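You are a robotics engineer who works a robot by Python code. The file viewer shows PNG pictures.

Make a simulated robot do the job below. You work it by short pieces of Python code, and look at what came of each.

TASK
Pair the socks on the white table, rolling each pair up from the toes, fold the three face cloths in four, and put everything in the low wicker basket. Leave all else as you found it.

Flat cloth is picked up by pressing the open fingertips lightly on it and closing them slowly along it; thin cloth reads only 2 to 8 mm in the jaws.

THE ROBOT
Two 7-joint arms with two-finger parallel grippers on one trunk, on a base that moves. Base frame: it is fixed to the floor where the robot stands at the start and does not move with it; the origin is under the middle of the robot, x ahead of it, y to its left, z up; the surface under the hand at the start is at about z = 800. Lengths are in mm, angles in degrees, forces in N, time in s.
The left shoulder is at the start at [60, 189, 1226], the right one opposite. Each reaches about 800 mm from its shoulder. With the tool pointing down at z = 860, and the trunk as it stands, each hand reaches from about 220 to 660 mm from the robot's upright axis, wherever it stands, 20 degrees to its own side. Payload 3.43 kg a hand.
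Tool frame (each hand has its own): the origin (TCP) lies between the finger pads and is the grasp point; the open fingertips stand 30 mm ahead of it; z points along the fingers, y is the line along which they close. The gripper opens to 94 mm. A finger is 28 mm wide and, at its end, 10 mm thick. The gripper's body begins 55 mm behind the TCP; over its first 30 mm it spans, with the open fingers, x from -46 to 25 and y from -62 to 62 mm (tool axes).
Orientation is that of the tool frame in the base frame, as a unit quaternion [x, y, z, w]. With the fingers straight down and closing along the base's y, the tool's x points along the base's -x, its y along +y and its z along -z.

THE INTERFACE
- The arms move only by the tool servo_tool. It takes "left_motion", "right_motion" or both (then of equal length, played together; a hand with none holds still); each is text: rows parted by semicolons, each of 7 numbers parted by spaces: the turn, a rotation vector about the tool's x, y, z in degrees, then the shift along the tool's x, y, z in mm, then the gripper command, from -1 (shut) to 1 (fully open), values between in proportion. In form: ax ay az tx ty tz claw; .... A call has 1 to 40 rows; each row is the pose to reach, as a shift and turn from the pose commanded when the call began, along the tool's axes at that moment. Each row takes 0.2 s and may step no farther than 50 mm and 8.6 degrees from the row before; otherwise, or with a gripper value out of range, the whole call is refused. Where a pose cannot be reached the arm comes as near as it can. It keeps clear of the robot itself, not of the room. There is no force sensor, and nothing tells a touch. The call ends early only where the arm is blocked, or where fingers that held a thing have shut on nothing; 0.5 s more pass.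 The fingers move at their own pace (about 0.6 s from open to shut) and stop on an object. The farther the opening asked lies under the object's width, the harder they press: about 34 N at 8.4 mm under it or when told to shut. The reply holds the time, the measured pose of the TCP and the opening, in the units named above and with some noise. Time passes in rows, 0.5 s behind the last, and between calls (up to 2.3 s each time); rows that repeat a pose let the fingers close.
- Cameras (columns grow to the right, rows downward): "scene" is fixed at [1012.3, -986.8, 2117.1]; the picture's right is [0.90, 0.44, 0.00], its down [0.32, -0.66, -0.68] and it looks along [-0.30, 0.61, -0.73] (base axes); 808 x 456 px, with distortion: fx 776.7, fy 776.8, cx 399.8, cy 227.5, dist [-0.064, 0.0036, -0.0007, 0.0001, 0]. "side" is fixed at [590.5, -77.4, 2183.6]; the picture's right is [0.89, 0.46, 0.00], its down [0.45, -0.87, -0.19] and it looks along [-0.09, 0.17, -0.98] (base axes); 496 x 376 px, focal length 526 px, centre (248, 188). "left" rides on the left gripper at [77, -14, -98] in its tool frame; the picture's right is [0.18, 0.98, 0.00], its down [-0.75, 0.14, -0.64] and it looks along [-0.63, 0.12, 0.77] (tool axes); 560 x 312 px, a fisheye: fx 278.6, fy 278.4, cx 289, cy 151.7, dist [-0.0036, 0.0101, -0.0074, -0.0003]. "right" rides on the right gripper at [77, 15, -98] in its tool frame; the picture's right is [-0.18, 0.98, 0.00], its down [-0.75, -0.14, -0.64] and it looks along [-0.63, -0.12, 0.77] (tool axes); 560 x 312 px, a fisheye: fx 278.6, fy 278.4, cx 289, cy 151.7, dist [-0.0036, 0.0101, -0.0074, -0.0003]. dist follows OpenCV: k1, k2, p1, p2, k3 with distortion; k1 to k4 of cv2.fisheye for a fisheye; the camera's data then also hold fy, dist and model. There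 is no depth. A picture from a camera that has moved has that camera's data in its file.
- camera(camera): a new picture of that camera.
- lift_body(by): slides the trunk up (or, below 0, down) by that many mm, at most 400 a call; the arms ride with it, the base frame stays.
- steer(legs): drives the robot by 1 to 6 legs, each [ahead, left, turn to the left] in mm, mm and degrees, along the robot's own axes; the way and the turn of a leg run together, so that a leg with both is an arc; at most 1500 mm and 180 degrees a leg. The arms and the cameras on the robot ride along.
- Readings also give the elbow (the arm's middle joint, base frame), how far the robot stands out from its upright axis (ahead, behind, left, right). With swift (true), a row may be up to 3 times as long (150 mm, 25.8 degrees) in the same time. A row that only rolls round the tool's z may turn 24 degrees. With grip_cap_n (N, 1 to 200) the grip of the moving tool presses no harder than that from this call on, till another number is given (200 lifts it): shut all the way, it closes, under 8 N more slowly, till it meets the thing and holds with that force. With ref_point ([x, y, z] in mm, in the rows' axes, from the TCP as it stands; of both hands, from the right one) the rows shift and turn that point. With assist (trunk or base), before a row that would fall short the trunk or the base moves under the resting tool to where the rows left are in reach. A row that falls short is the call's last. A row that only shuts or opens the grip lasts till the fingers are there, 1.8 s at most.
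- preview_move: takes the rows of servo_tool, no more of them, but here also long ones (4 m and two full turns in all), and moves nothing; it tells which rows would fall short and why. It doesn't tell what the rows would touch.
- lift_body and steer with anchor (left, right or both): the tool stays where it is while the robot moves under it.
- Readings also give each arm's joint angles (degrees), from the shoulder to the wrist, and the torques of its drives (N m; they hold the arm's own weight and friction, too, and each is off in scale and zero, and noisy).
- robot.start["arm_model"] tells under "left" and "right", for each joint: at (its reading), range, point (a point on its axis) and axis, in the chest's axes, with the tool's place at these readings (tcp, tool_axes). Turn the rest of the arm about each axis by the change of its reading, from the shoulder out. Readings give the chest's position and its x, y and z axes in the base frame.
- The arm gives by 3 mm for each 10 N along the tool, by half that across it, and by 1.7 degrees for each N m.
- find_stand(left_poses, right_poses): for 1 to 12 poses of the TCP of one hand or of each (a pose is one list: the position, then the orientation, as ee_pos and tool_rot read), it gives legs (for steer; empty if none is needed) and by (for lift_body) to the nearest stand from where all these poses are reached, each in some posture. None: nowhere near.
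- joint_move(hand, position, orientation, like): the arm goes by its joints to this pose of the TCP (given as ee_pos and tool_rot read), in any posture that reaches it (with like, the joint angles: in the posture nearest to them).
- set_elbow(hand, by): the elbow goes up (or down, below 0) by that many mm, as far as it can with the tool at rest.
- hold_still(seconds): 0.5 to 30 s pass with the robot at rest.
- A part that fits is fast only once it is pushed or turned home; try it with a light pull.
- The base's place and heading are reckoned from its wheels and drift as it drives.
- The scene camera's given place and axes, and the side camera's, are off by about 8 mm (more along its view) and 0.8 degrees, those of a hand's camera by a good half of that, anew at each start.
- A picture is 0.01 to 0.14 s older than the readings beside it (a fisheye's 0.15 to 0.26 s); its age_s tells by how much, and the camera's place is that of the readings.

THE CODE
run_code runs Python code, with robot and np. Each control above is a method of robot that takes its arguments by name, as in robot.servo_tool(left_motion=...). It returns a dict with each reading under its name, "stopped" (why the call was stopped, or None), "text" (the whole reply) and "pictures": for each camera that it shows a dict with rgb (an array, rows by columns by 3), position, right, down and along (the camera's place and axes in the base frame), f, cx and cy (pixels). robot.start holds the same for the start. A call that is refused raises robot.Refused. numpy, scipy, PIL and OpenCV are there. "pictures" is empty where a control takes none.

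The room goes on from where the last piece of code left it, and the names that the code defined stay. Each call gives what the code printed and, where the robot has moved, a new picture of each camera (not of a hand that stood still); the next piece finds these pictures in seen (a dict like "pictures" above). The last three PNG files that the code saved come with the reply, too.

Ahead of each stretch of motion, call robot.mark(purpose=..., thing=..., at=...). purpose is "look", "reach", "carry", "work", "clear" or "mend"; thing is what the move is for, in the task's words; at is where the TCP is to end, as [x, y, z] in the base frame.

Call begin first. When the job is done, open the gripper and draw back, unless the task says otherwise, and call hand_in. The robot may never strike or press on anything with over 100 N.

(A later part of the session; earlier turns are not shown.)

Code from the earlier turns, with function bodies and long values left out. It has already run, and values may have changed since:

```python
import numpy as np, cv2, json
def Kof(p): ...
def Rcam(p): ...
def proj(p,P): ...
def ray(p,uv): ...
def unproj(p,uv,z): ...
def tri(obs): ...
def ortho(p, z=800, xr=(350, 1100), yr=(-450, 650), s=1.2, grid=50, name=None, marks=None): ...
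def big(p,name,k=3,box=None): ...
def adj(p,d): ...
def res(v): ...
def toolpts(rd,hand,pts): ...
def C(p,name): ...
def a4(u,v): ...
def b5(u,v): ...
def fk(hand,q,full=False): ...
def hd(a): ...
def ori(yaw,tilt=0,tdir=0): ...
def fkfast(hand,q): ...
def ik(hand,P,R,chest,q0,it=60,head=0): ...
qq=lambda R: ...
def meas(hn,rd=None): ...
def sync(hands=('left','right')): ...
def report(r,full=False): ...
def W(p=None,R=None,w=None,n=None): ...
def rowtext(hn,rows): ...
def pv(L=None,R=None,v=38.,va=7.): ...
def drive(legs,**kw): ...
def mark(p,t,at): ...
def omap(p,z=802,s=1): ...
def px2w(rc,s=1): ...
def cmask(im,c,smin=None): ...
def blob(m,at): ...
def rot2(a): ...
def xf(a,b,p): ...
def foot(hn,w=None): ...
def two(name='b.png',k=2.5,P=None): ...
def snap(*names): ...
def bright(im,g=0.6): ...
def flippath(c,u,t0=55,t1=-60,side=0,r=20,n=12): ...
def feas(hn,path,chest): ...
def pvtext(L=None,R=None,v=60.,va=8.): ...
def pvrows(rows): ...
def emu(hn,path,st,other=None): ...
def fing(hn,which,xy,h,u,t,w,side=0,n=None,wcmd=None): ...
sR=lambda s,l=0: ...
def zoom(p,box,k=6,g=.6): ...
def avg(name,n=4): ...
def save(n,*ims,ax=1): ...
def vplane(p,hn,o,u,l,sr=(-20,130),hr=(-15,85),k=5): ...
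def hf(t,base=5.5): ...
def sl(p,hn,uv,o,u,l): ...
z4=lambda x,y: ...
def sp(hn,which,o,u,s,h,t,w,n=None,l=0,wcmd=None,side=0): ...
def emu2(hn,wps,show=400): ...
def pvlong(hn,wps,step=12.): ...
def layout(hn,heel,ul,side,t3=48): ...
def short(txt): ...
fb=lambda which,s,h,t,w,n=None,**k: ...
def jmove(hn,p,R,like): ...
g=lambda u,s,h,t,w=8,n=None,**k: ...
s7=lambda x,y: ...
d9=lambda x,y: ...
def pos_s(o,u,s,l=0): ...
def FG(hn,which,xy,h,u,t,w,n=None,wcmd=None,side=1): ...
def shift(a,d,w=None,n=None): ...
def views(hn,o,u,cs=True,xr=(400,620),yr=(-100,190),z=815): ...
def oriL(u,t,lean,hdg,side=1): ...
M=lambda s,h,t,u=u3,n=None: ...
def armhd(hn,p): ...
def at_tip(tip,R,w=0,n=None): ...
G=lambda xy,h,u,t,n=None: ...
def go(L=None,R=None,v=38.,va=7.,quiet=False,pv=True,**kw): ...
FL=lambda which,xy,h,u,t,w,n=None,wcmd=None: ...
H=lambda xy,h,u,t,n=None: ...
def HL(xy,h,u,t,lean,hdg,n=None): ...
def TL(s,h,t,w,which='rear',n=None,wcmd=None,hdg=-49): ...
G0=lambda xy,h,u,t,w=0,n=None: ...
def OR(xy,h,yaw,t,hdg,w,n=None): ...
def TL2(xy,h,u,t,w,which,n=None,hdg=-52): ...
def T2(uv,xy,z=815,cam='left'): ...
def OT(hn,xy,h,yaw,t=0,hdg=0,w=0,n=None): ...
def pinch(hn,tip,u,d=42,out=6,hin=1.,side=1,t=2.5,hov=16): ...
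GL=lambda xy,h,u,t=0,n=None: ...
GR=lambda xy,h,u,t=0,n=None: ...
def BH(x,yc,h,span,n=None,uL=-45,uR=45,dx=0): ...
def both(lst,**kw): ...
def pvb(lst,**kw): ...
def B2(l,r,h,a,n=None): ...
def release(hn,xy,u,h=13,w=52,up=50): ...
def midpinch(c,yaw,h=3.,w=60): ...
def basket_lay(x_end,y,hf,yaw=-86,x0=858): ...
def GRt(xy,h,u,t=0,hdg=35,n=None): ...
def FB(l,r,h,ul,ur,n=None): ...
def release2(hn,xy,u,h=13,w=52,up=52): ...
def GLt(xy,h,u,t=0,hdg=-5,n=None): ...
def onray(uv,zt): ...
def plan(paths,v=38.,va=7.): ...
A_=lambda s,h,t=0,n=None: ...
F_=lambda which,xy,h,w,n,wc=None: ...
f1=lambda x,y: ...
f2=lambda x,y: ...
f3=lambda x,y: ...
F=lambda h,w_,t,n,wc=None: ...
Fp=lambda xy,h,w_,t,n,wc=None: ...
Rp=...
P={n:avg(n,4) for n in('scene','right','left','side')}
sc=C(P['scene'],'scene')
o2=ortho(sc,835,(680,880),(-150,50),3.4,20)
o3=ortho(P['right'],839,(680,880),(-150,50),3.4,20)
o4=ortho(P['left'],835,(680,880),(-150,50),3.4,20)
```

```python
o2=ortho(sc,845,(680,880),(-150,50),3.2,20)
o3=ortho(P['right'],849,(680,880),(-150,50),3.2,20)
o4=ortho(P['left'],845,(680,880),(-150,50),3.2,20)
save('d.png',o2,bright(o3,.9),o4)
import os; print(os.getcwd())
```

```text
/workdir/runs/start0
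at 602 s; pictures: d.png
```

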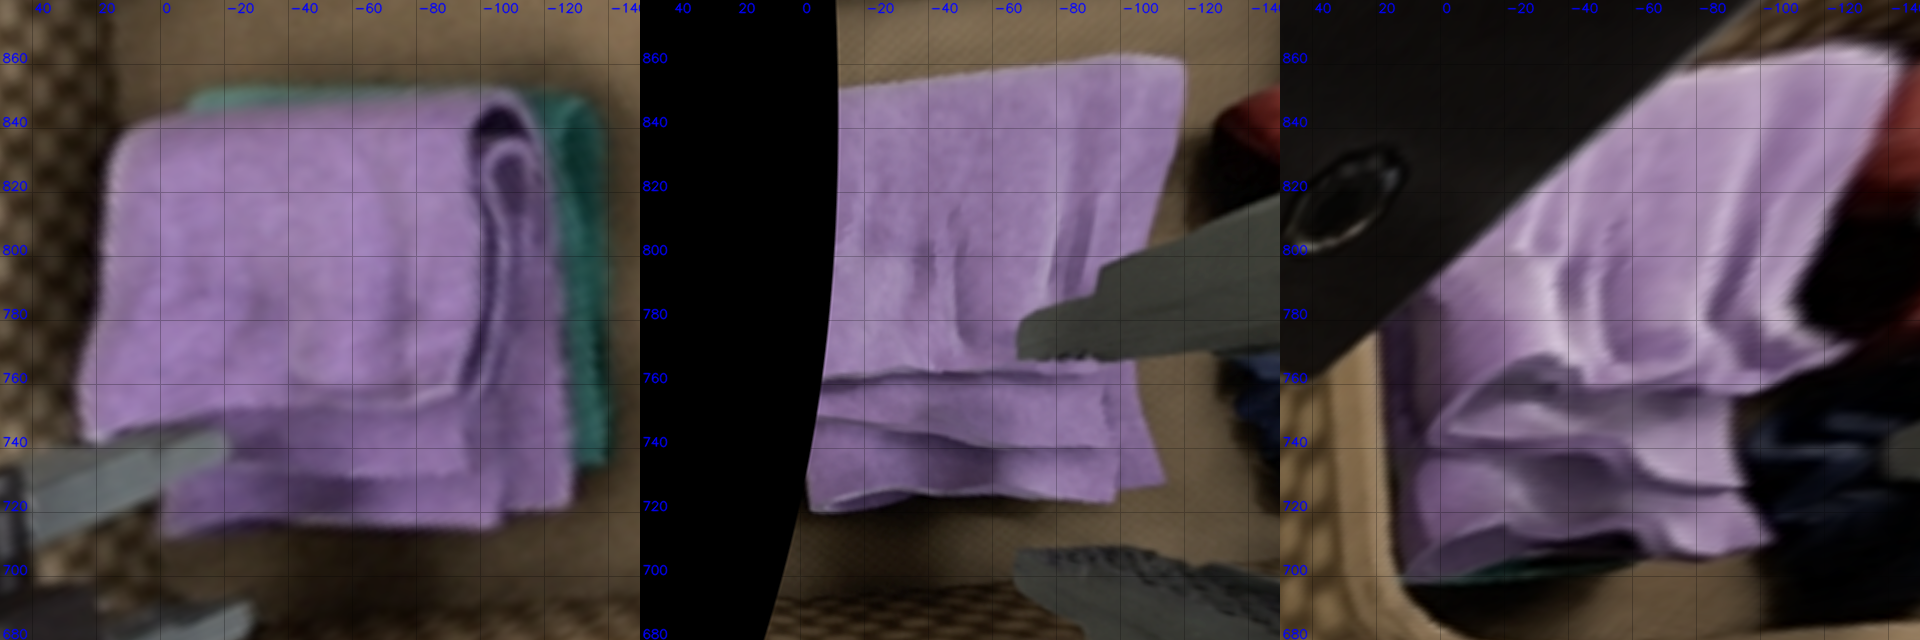

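```python
f=(786,-60)
F=lambda h,w_,n,wc=None: FG('right','front',f,h,3,4,w_,n=n,wcmd=wc)
Rp=[F(66,31,2),F(30,31,3),F(30,20,2),F(30,10,2),F(30.5,3,2,0),F(30.5,3,2,0)]
print(pvtext(R=Rp))
mark('mend','purple face cloth',Rp[-1]['p'])
go(R=Rp,grip_cap_n=12)
P={n:avg(n,2) for n in('scene','right','left')}
save('a.png',zoom(P['scene'],(440,260,570,380),6,.7),zoom(P['right'],(170,0,400,170),4.2,.7))
```

```text
(13 rows) every row is in reach
t 605.2 stopped: None base [234.3, 128.5, -0.3] chest z 1218.3
  left [665.1 230.9 938.2] dev [ 0.1  0.9 -0.1] 0.2 w 49.0 q [-13, 39, 22, 99, 0, 20, -5] tq [-1.13, -14.1, -7.17, -2.43]
  right [783.5 -60.1 866.8] dev [1.1 0.1 3.2] 0.2 w 7.0 q [0, 61, 21, 66, 0, 28, 86] tq [1.06, -12.97, -5.46, -1.69]
at 605 s; pictures: scene, right, side, a.png
```

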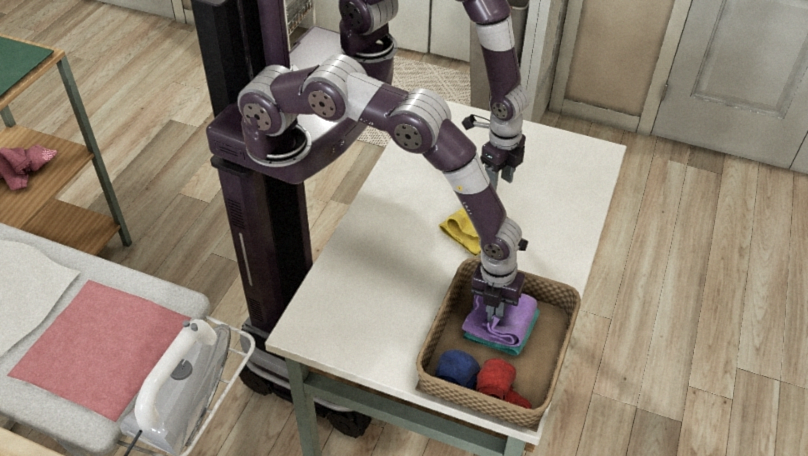

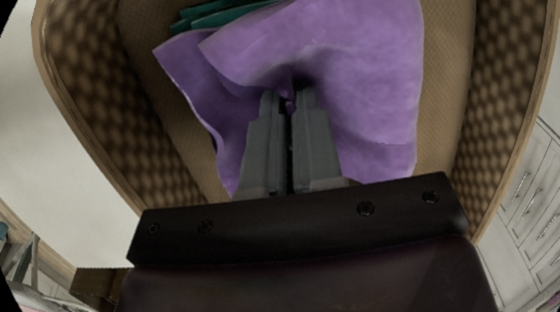

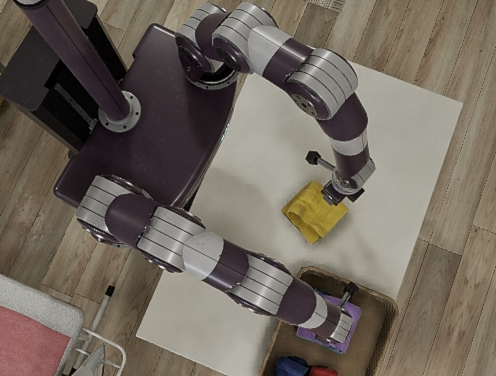

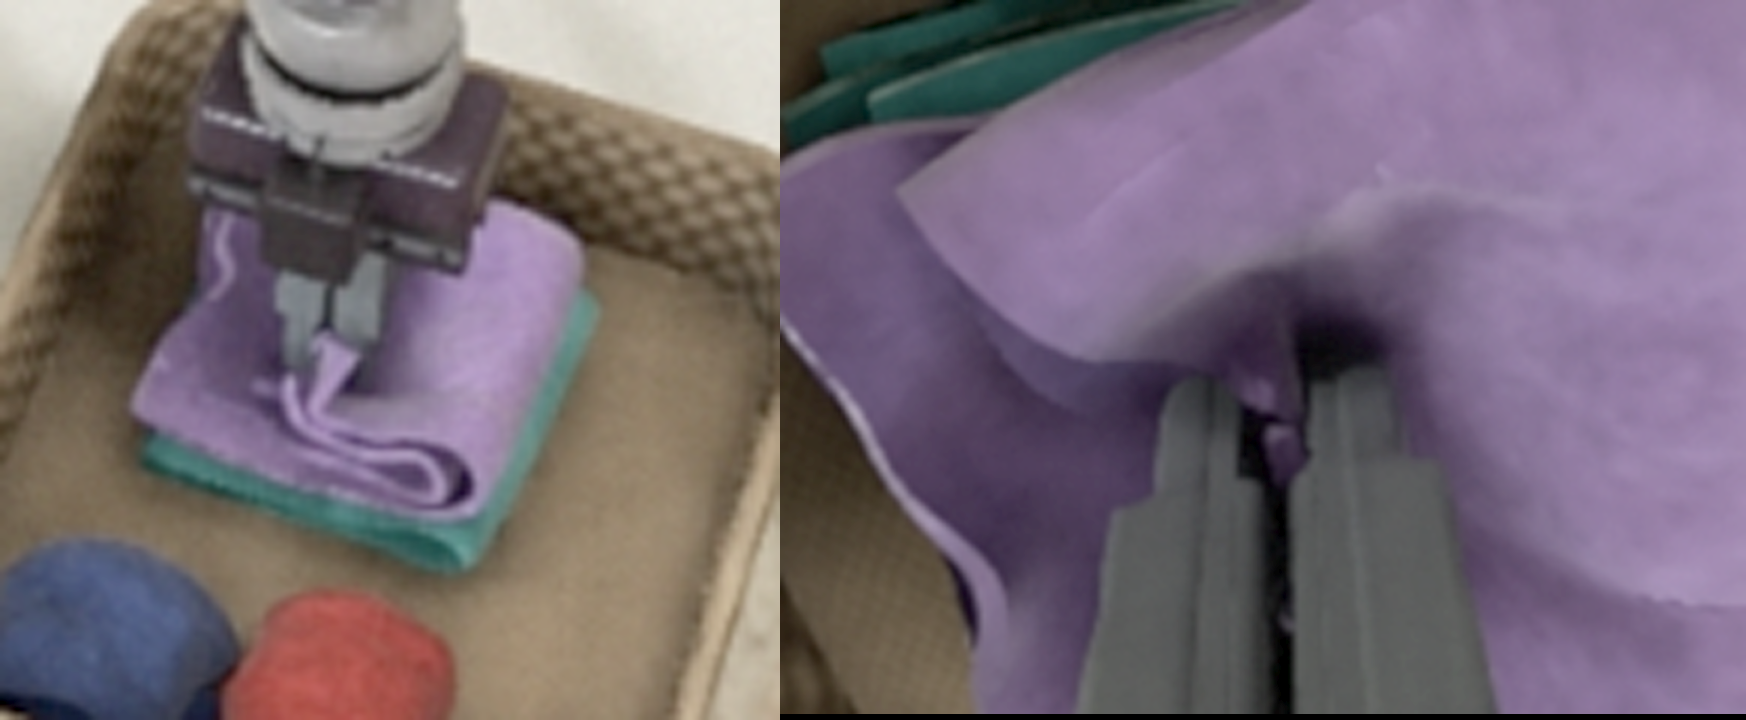

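```python
Rp=[OR((780,-62),50,-87,4,3,0,n=2),OR((770,-66),54,-87,4,3,0,n=2)]
mark('mend','purple face cloth',Rp[-1]['p'])
go(R=Rp)
P={n:avg(n,3) for n in('scene','right','left')}
save('a.png',zoom(P['scene'],(440,260,570,380),6,.7),zoom(P['right'],(130,0,400,200),3.6,.7))
save('b.png',zoom(P['left'],(0,120,160,280),5,.7),ortho(C(P['scene'],'scene'),838,(680,880),(-150,50),3.6,20))
```

```text
t 606.3 stopped: None base [234.3, 128.5, -0.3] chest z 1218.3
  left [665.3 230.6 938.2] dev [ 0.3  0.6 -0.1] 0.1 w 49.0 q [-13, 39, 22, 99, 0, 20, -5] tq [-1.33, -13.87, -7.32, -2.17]
  right [767.9 -66.7 886.8] dev [-0.  -0.6 -0.4] 0.2 w 6.7 q [1, 55, 23, 72, 0, 26, 85] tq [0.83, -14.85, -8.53, -4.08]
at 606 s; pictures: scene, right, side, a.png, b.png
```

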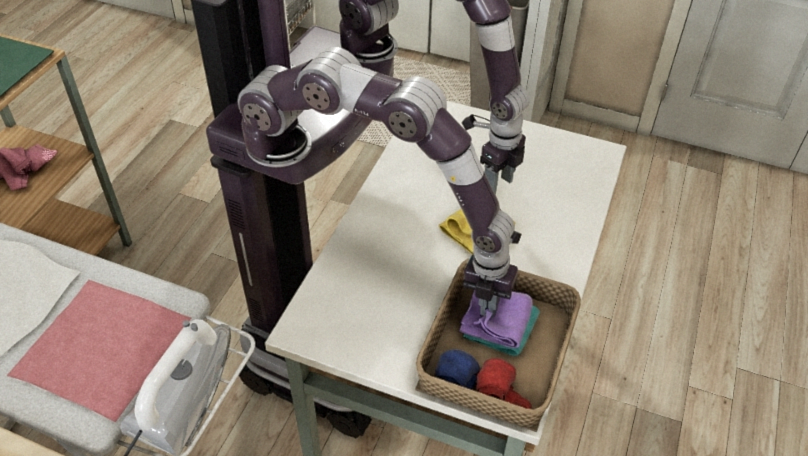

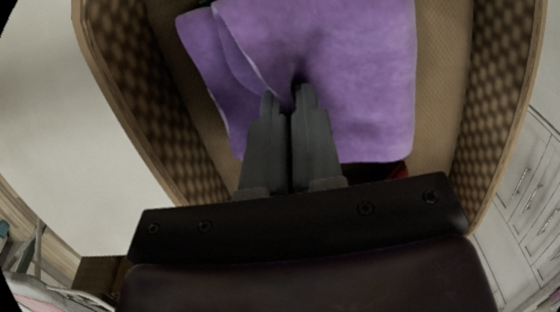

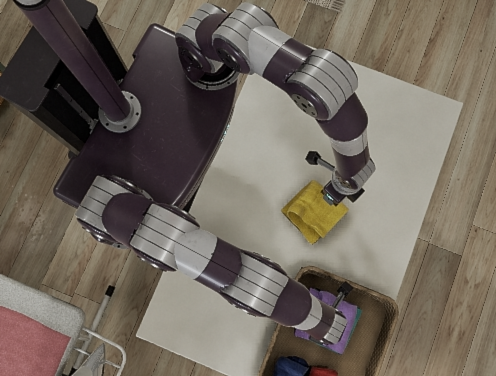

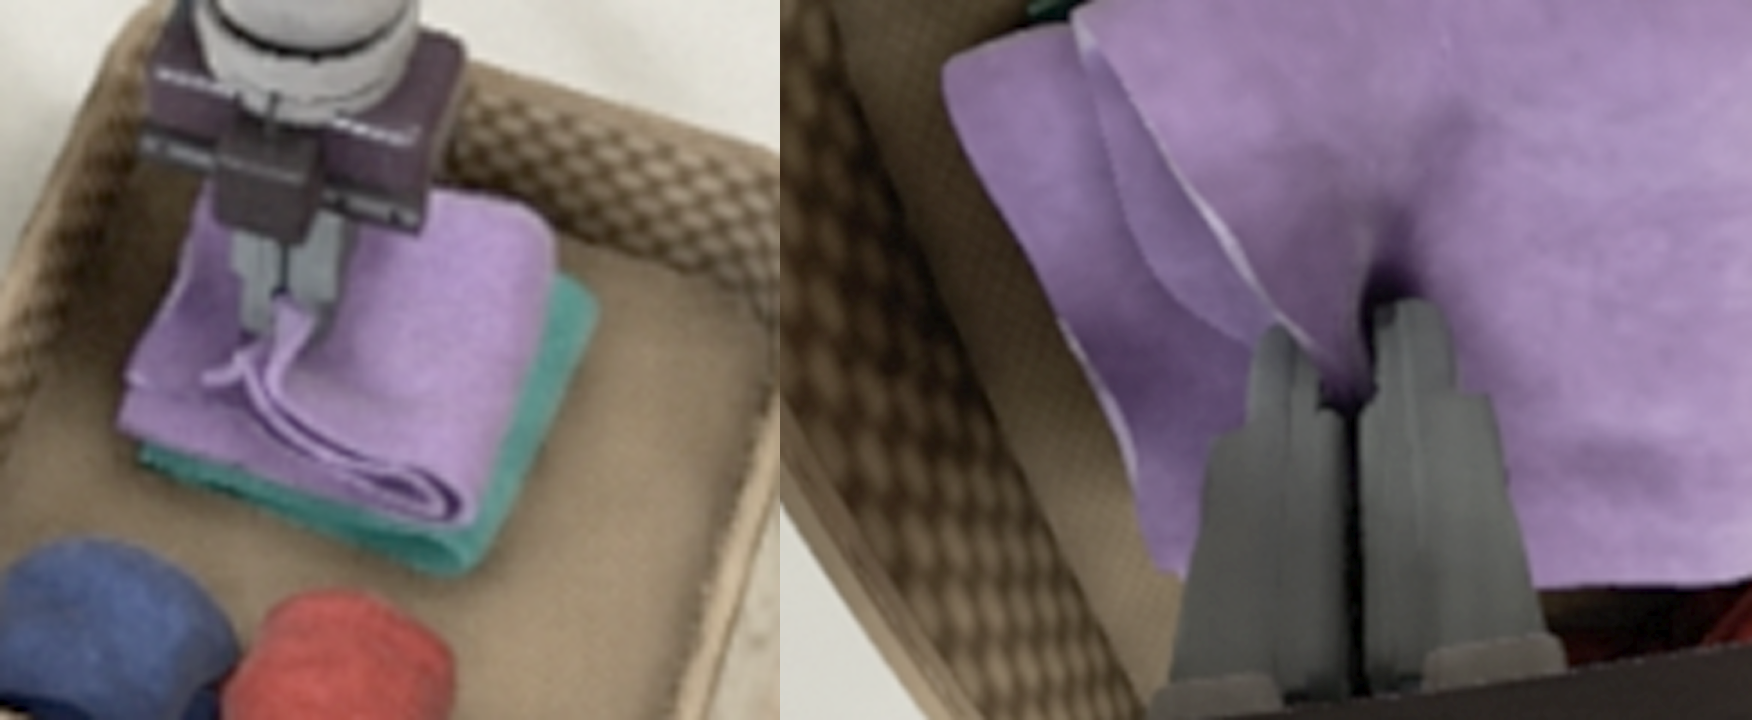

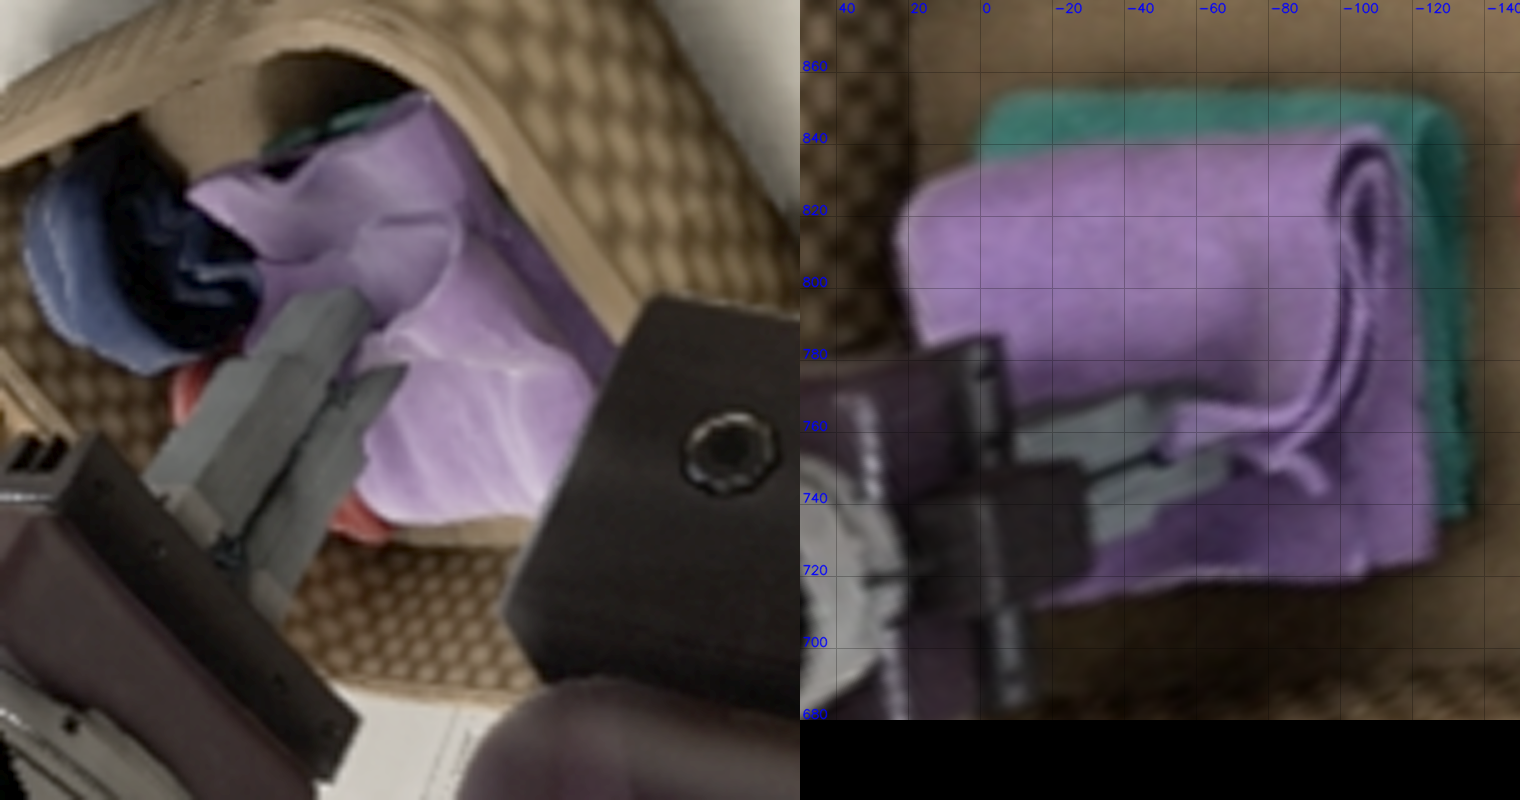

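```python
Rp=[OR((752,-74),54,-85,6,3,0,n=2),OR((747,-75),40,-85,8,3,0,n=2)]
mark('mend','purple face cloth',Rp[-1]['p'])
go(R=Rp,quiet=True)
Rp=[FG('right','front',(750,-75),43,5,7,28,n=3),FG('right','front',(747,-75),74,5,5,30,n=2),FG('right','front',(742,-66),106,5,3,36,n=2)]
mark('clear','purple face cloth',Rp[-1]['p'])
go(R=Rp)
P={n:avg(n,3) for n in('scene','right','left')}
save('a.png',zoom(P['scene'],(440,260,570,380),6,.7),zoom(P['left'],(0,120,160,280),4.5,.7))
save('b.png',ortho(C(P['scene'],'scene'),840,(680,880),(-150,50),3.6,20),bright(ortho(P['right'],846,(680,880),(-150,50),3.6,20),.9))
```

```text
t 609.5 stopped: None base [234.3, 128.5, -0.3] chest z 1218.3
  left [665.1 230.8 938.2] dev [ 0.1  0.8 -0.1] 0.1 w 49.0 q [-13, 39, 22, 99, 0, 20, -5] tq [-1.37, -13.91, -6.98, -3.0]
  right [722.5 -67.9 939.1] dev [-0.  -0.2  0.8] 0.4 w 36.0 q [1, 40, 27, 86, 0, 24, 83] tq [0.18, -13.55, -8.42, -3.67]
at 609 s; pictures: scene, right, side, a.png, b.png
```

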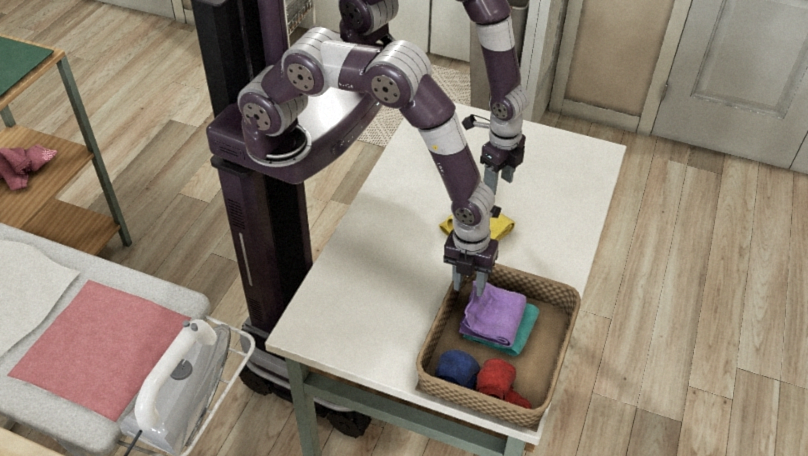

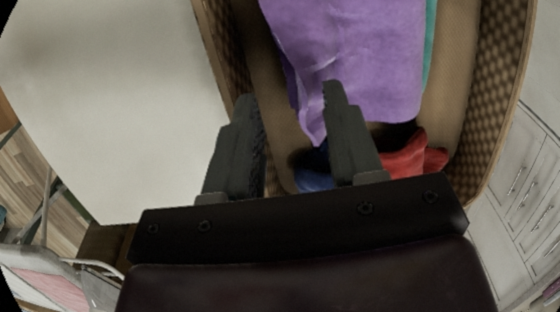

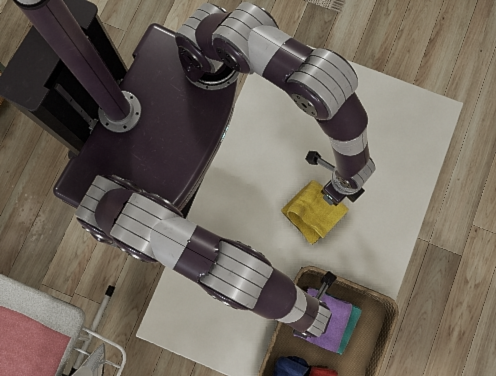

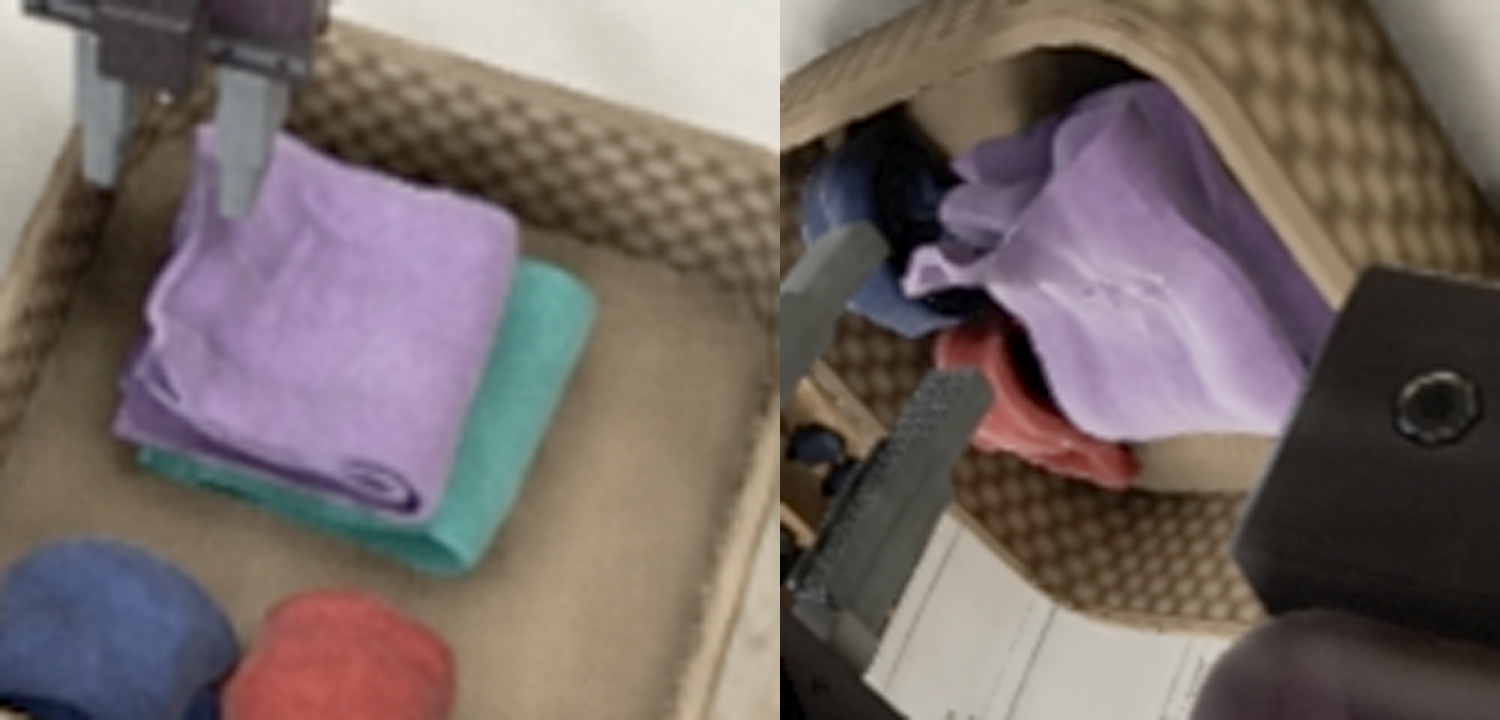

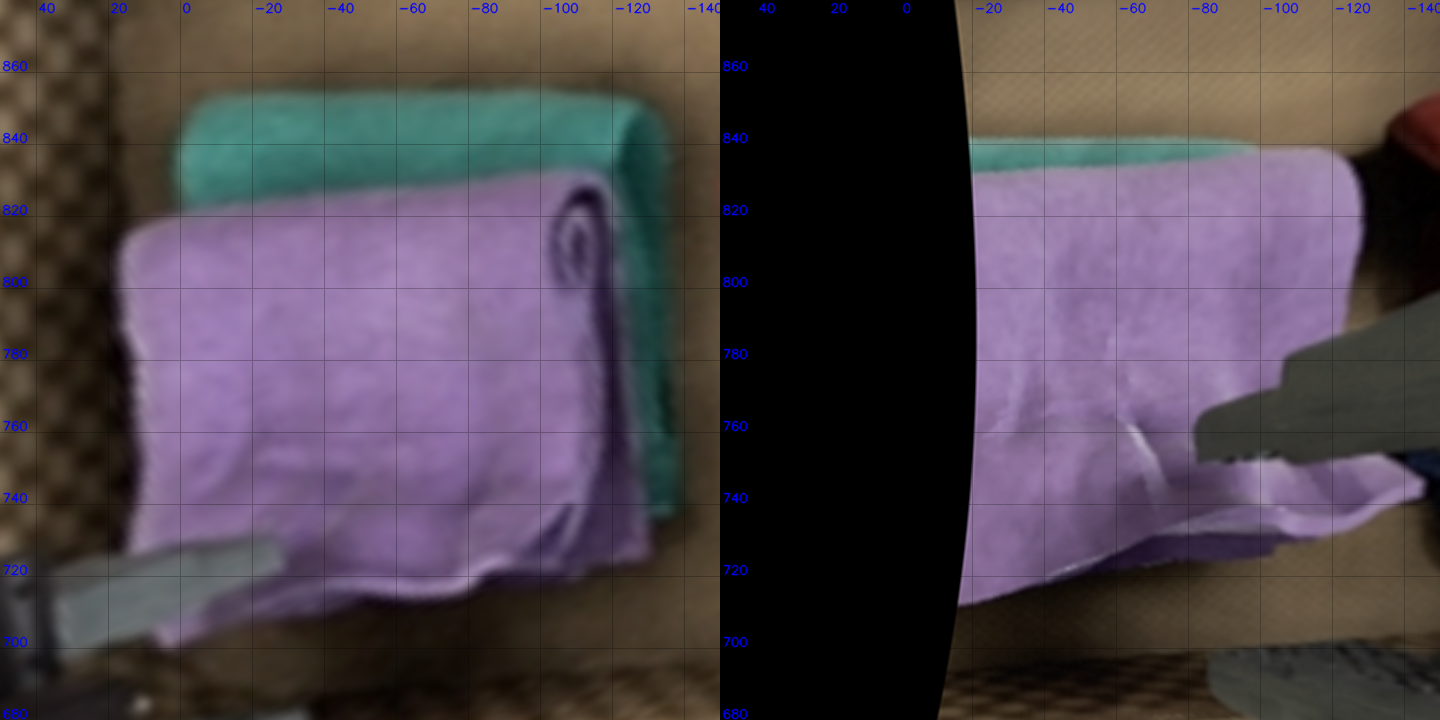

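```python
P={n:avg(n,4) for n in('scene','right','left','side')}
sc=C(P['scene'],'scene')
save('e.png',zoom(P['right'],(230,0,440,180),5,.75),zoom(P['left'],(10,140,100,220),10,.75))
st=robot.start['pictures']['scene']
k=dict(xr=(620,980),yr=(-320,130),s=1.8,grid=50)
save('f.png',ortho(C(st,'scene'),865,**k),ortho(sc,865,**k))
print(tri([(sc,(440+150/6,260+312/6)),(P['right'],(316,146))]))
```

```text
(array([ 734.6, -112.8,  887.8]), [5.6, 5.6])
at 609 s; pictures: e.png, f.png
```

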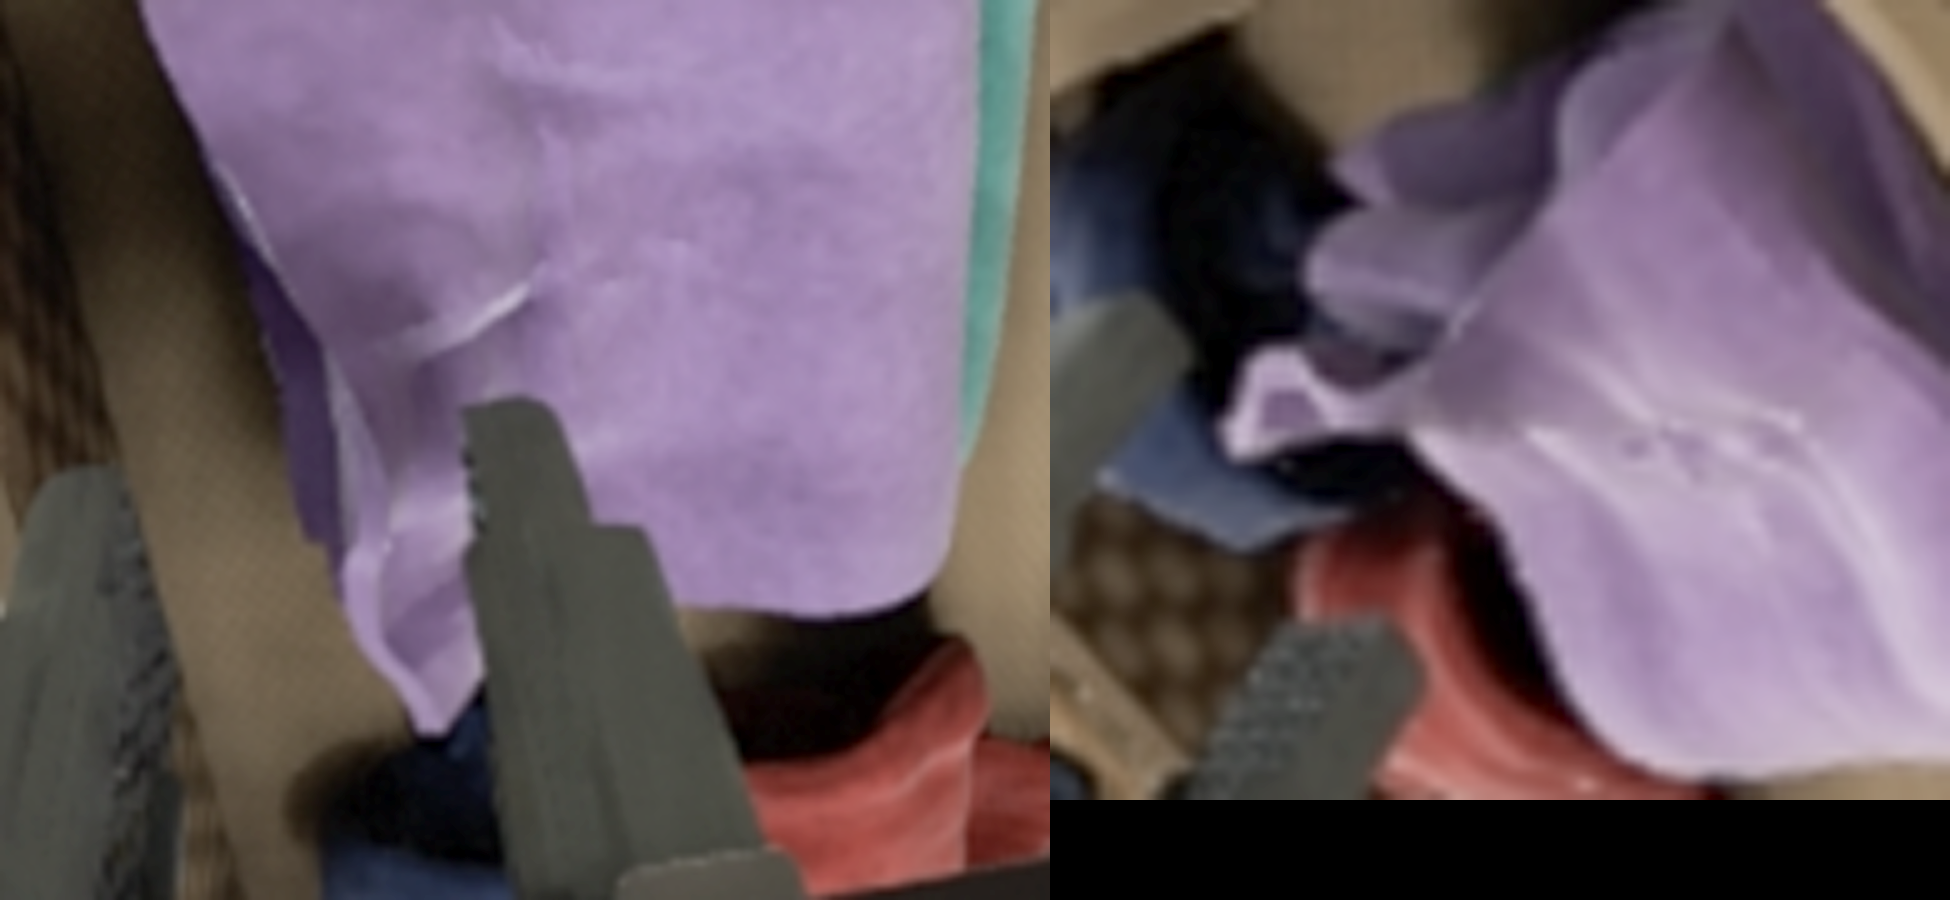

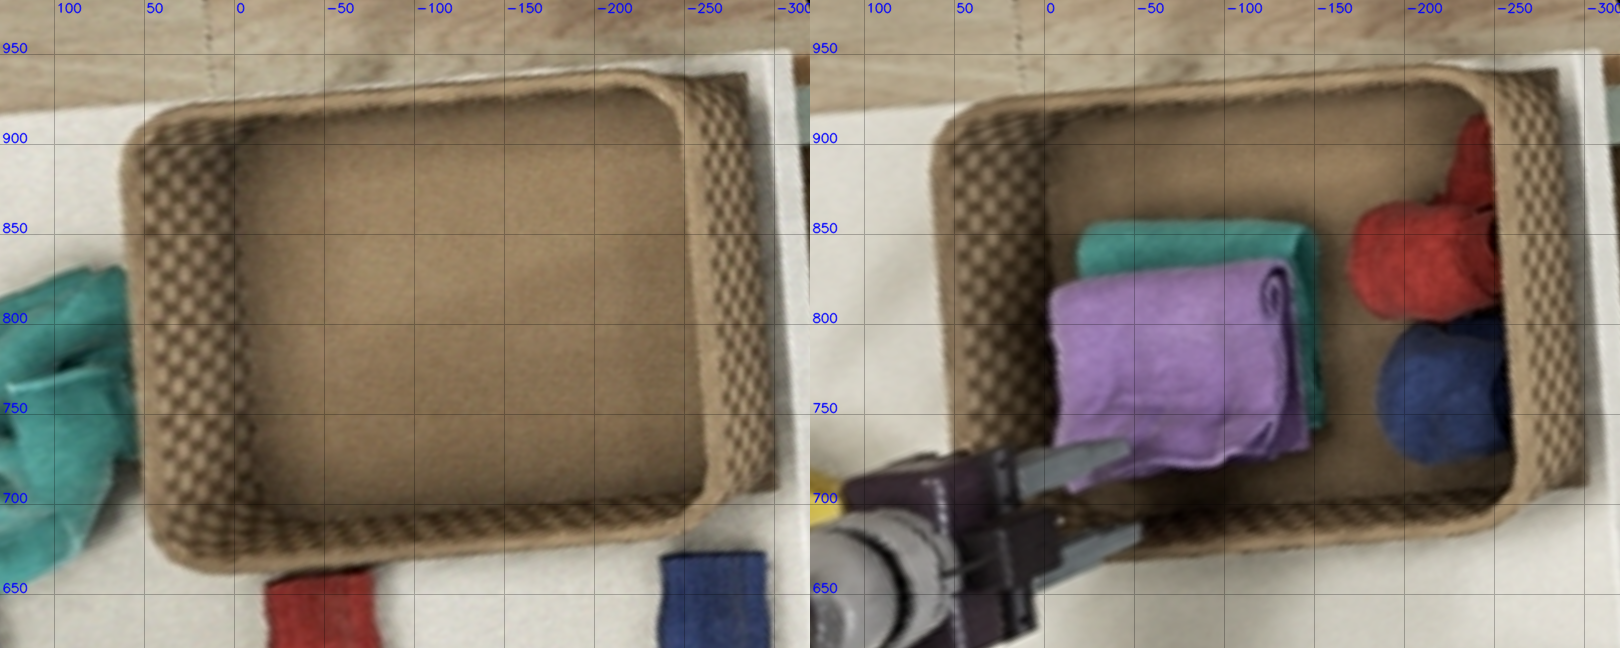

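```python
Rp=[OR((768,-84),92,-85,6,3,10,n=2),OR((775,-92),54,-85,6,3,4,n=2),OR((755,-94),47,-85,5,3,4,n=2),OR((738,-96),45,-85,3,3,4,n=2),OR((736,-96),35,-85,2,3,4,n=2),OR((736,-96),35,-85,2,3,4,n=1),OR((734,-92),70,-85,2,3,14,n=2),OR((728,-70),108,-80,2,3,36,n=2)]
print(pvtext(R=Rp))
mark('work','purple face cloth',Rp[4]['p'])
go(R=Rp)
P={n:avg(n,3) for n in('scene','right','left')}
save('a.png',zoom(P['scene'],(440,260,570,380),6,.7),zoom(P['left'],(0,120,160,280),4.5,.7))
save('b.png',ortho(C(P['scene'],'scene'),840,(680,880),(-150,50),3.6,20),bright(ortho(P['right'],846,(680,880),(-150,50),3.6,20),.9))
```

```text
(15 rows) every row is in reach
t 612.9 stopped: None base [234.3, 128.5, -0.3] chest z 1218.3
  left [665.2 230.9 938.1] dev [ 0.2  0.9 -0.2] 0.1 w 49.0 q [-13, 39, 22, 99, 0, 20, -5] tq [-1.66, -13.68, -7.69, -2.32]
  right [727.2 -70.4 941.4] dev [ 0.2 -0.3  0.1] 0.1 w 35.7 q [2, 41, 26, 84, 0, 27, 78] tq [0.84, -13.46, -8.45, -3.83]
at 613 s; pictures: scene, right, side, a.png, b.png
```

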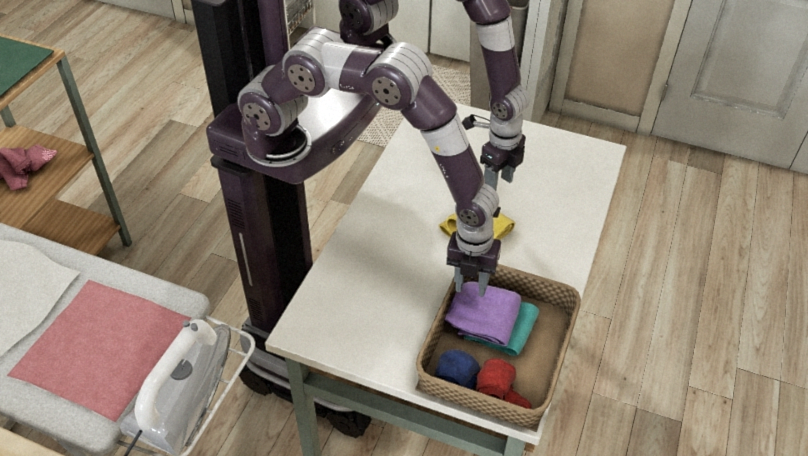

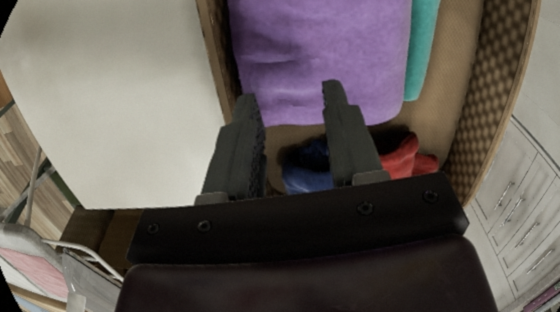

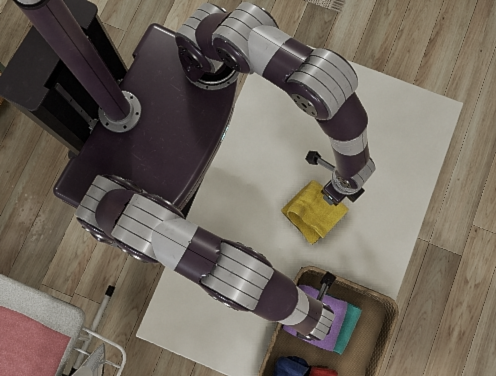

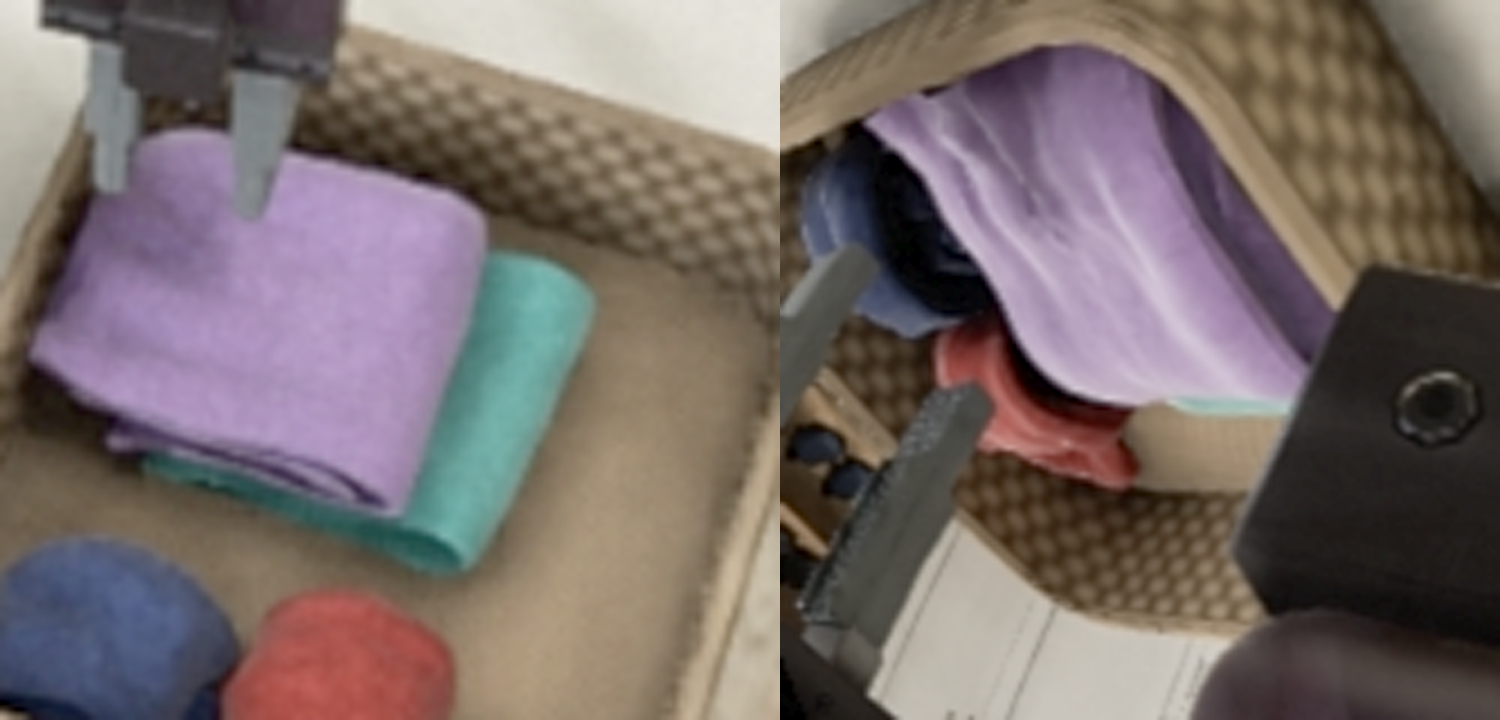

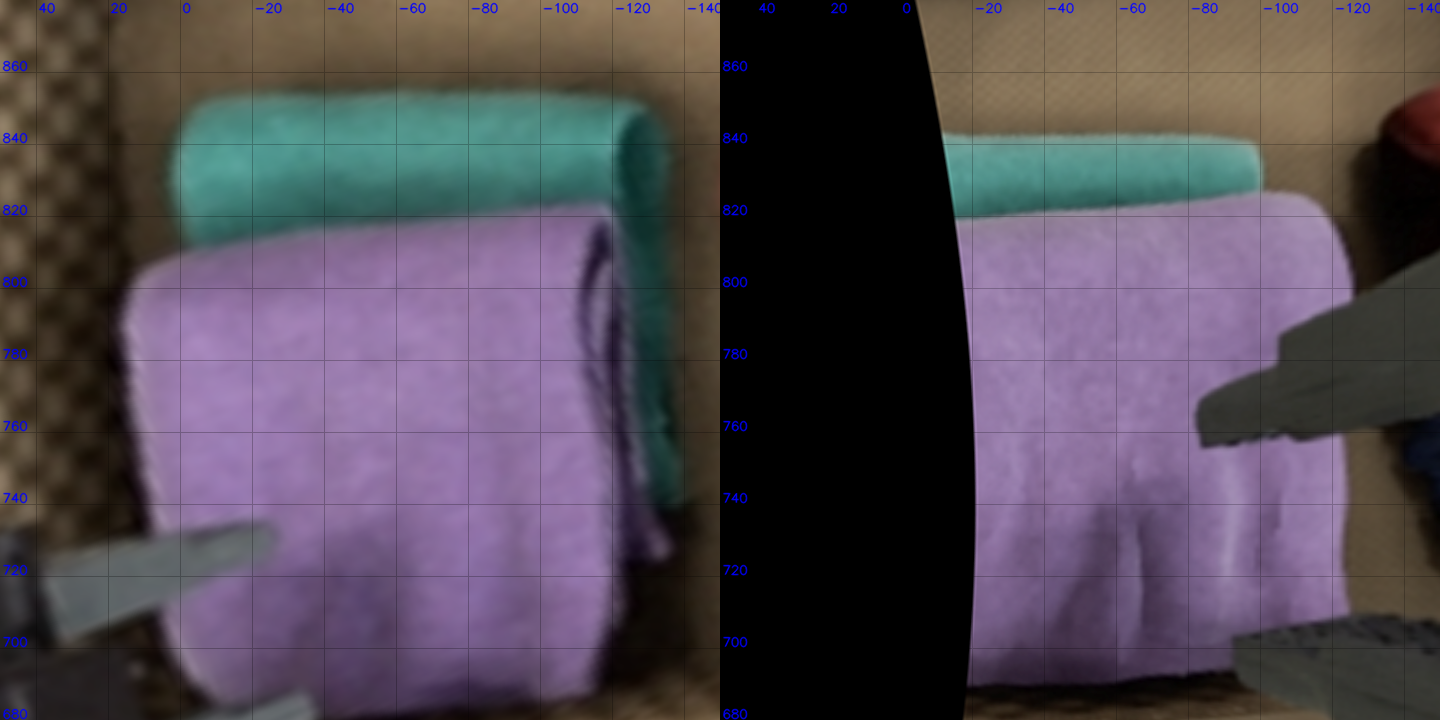

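```python
Rp=[OR((748,-62),78,-85,2,3,14,n=2),OR((752,-60),43,-85,2,3,10,n=3),OR((779,-58),43,-85,2,3,10,n=4),OR((779,-58),70,-85,2,3,10,n=2),OR((752,-50),108,-72,2,3,36,n=3)]
print(pvtext(R=Rp))
mark('mend','purple face cloth',Rp[2]['p'])
go(R=Rp)
P={n:avg(n,3) for n in('scene','right','left')}
save('a.png',zoom(P['scene'],(440,260,570,380),6,.7),zoom(P['left'],(0,120,160,280),4.5,.7))
save('b.png',ortho(C(P['scene'],'scene'),840,(680,880),(-150,50),3.6,20),bright(ortho(P['right'],846,(680,880),(-150,50),3.6,20),.9))
```

```text
(14 rows) every row is in reach
t 616.1 stopped: None base [234.3, 128.5, -0.3] chest z 1218.3
  left [665.1 230.7 938.2] dev [ 0.1  0.7 -0.1] 0.1 w 49.0 q [-13, 39, 22, 99, 0, 20, -5] tq [-1.26, -13.76, -7.6, -2.73]
  right [750.9 -50.1 940.9] dev [-0.1 -0.  -0.4] 0.4 w 36.2 q [-1, 45, 24, 78, 0, 30, 73] tq [0.79, -14.15, -8.85, -3.8]
at 616 s; pictures: scene, right, side, a.png, b.png
```

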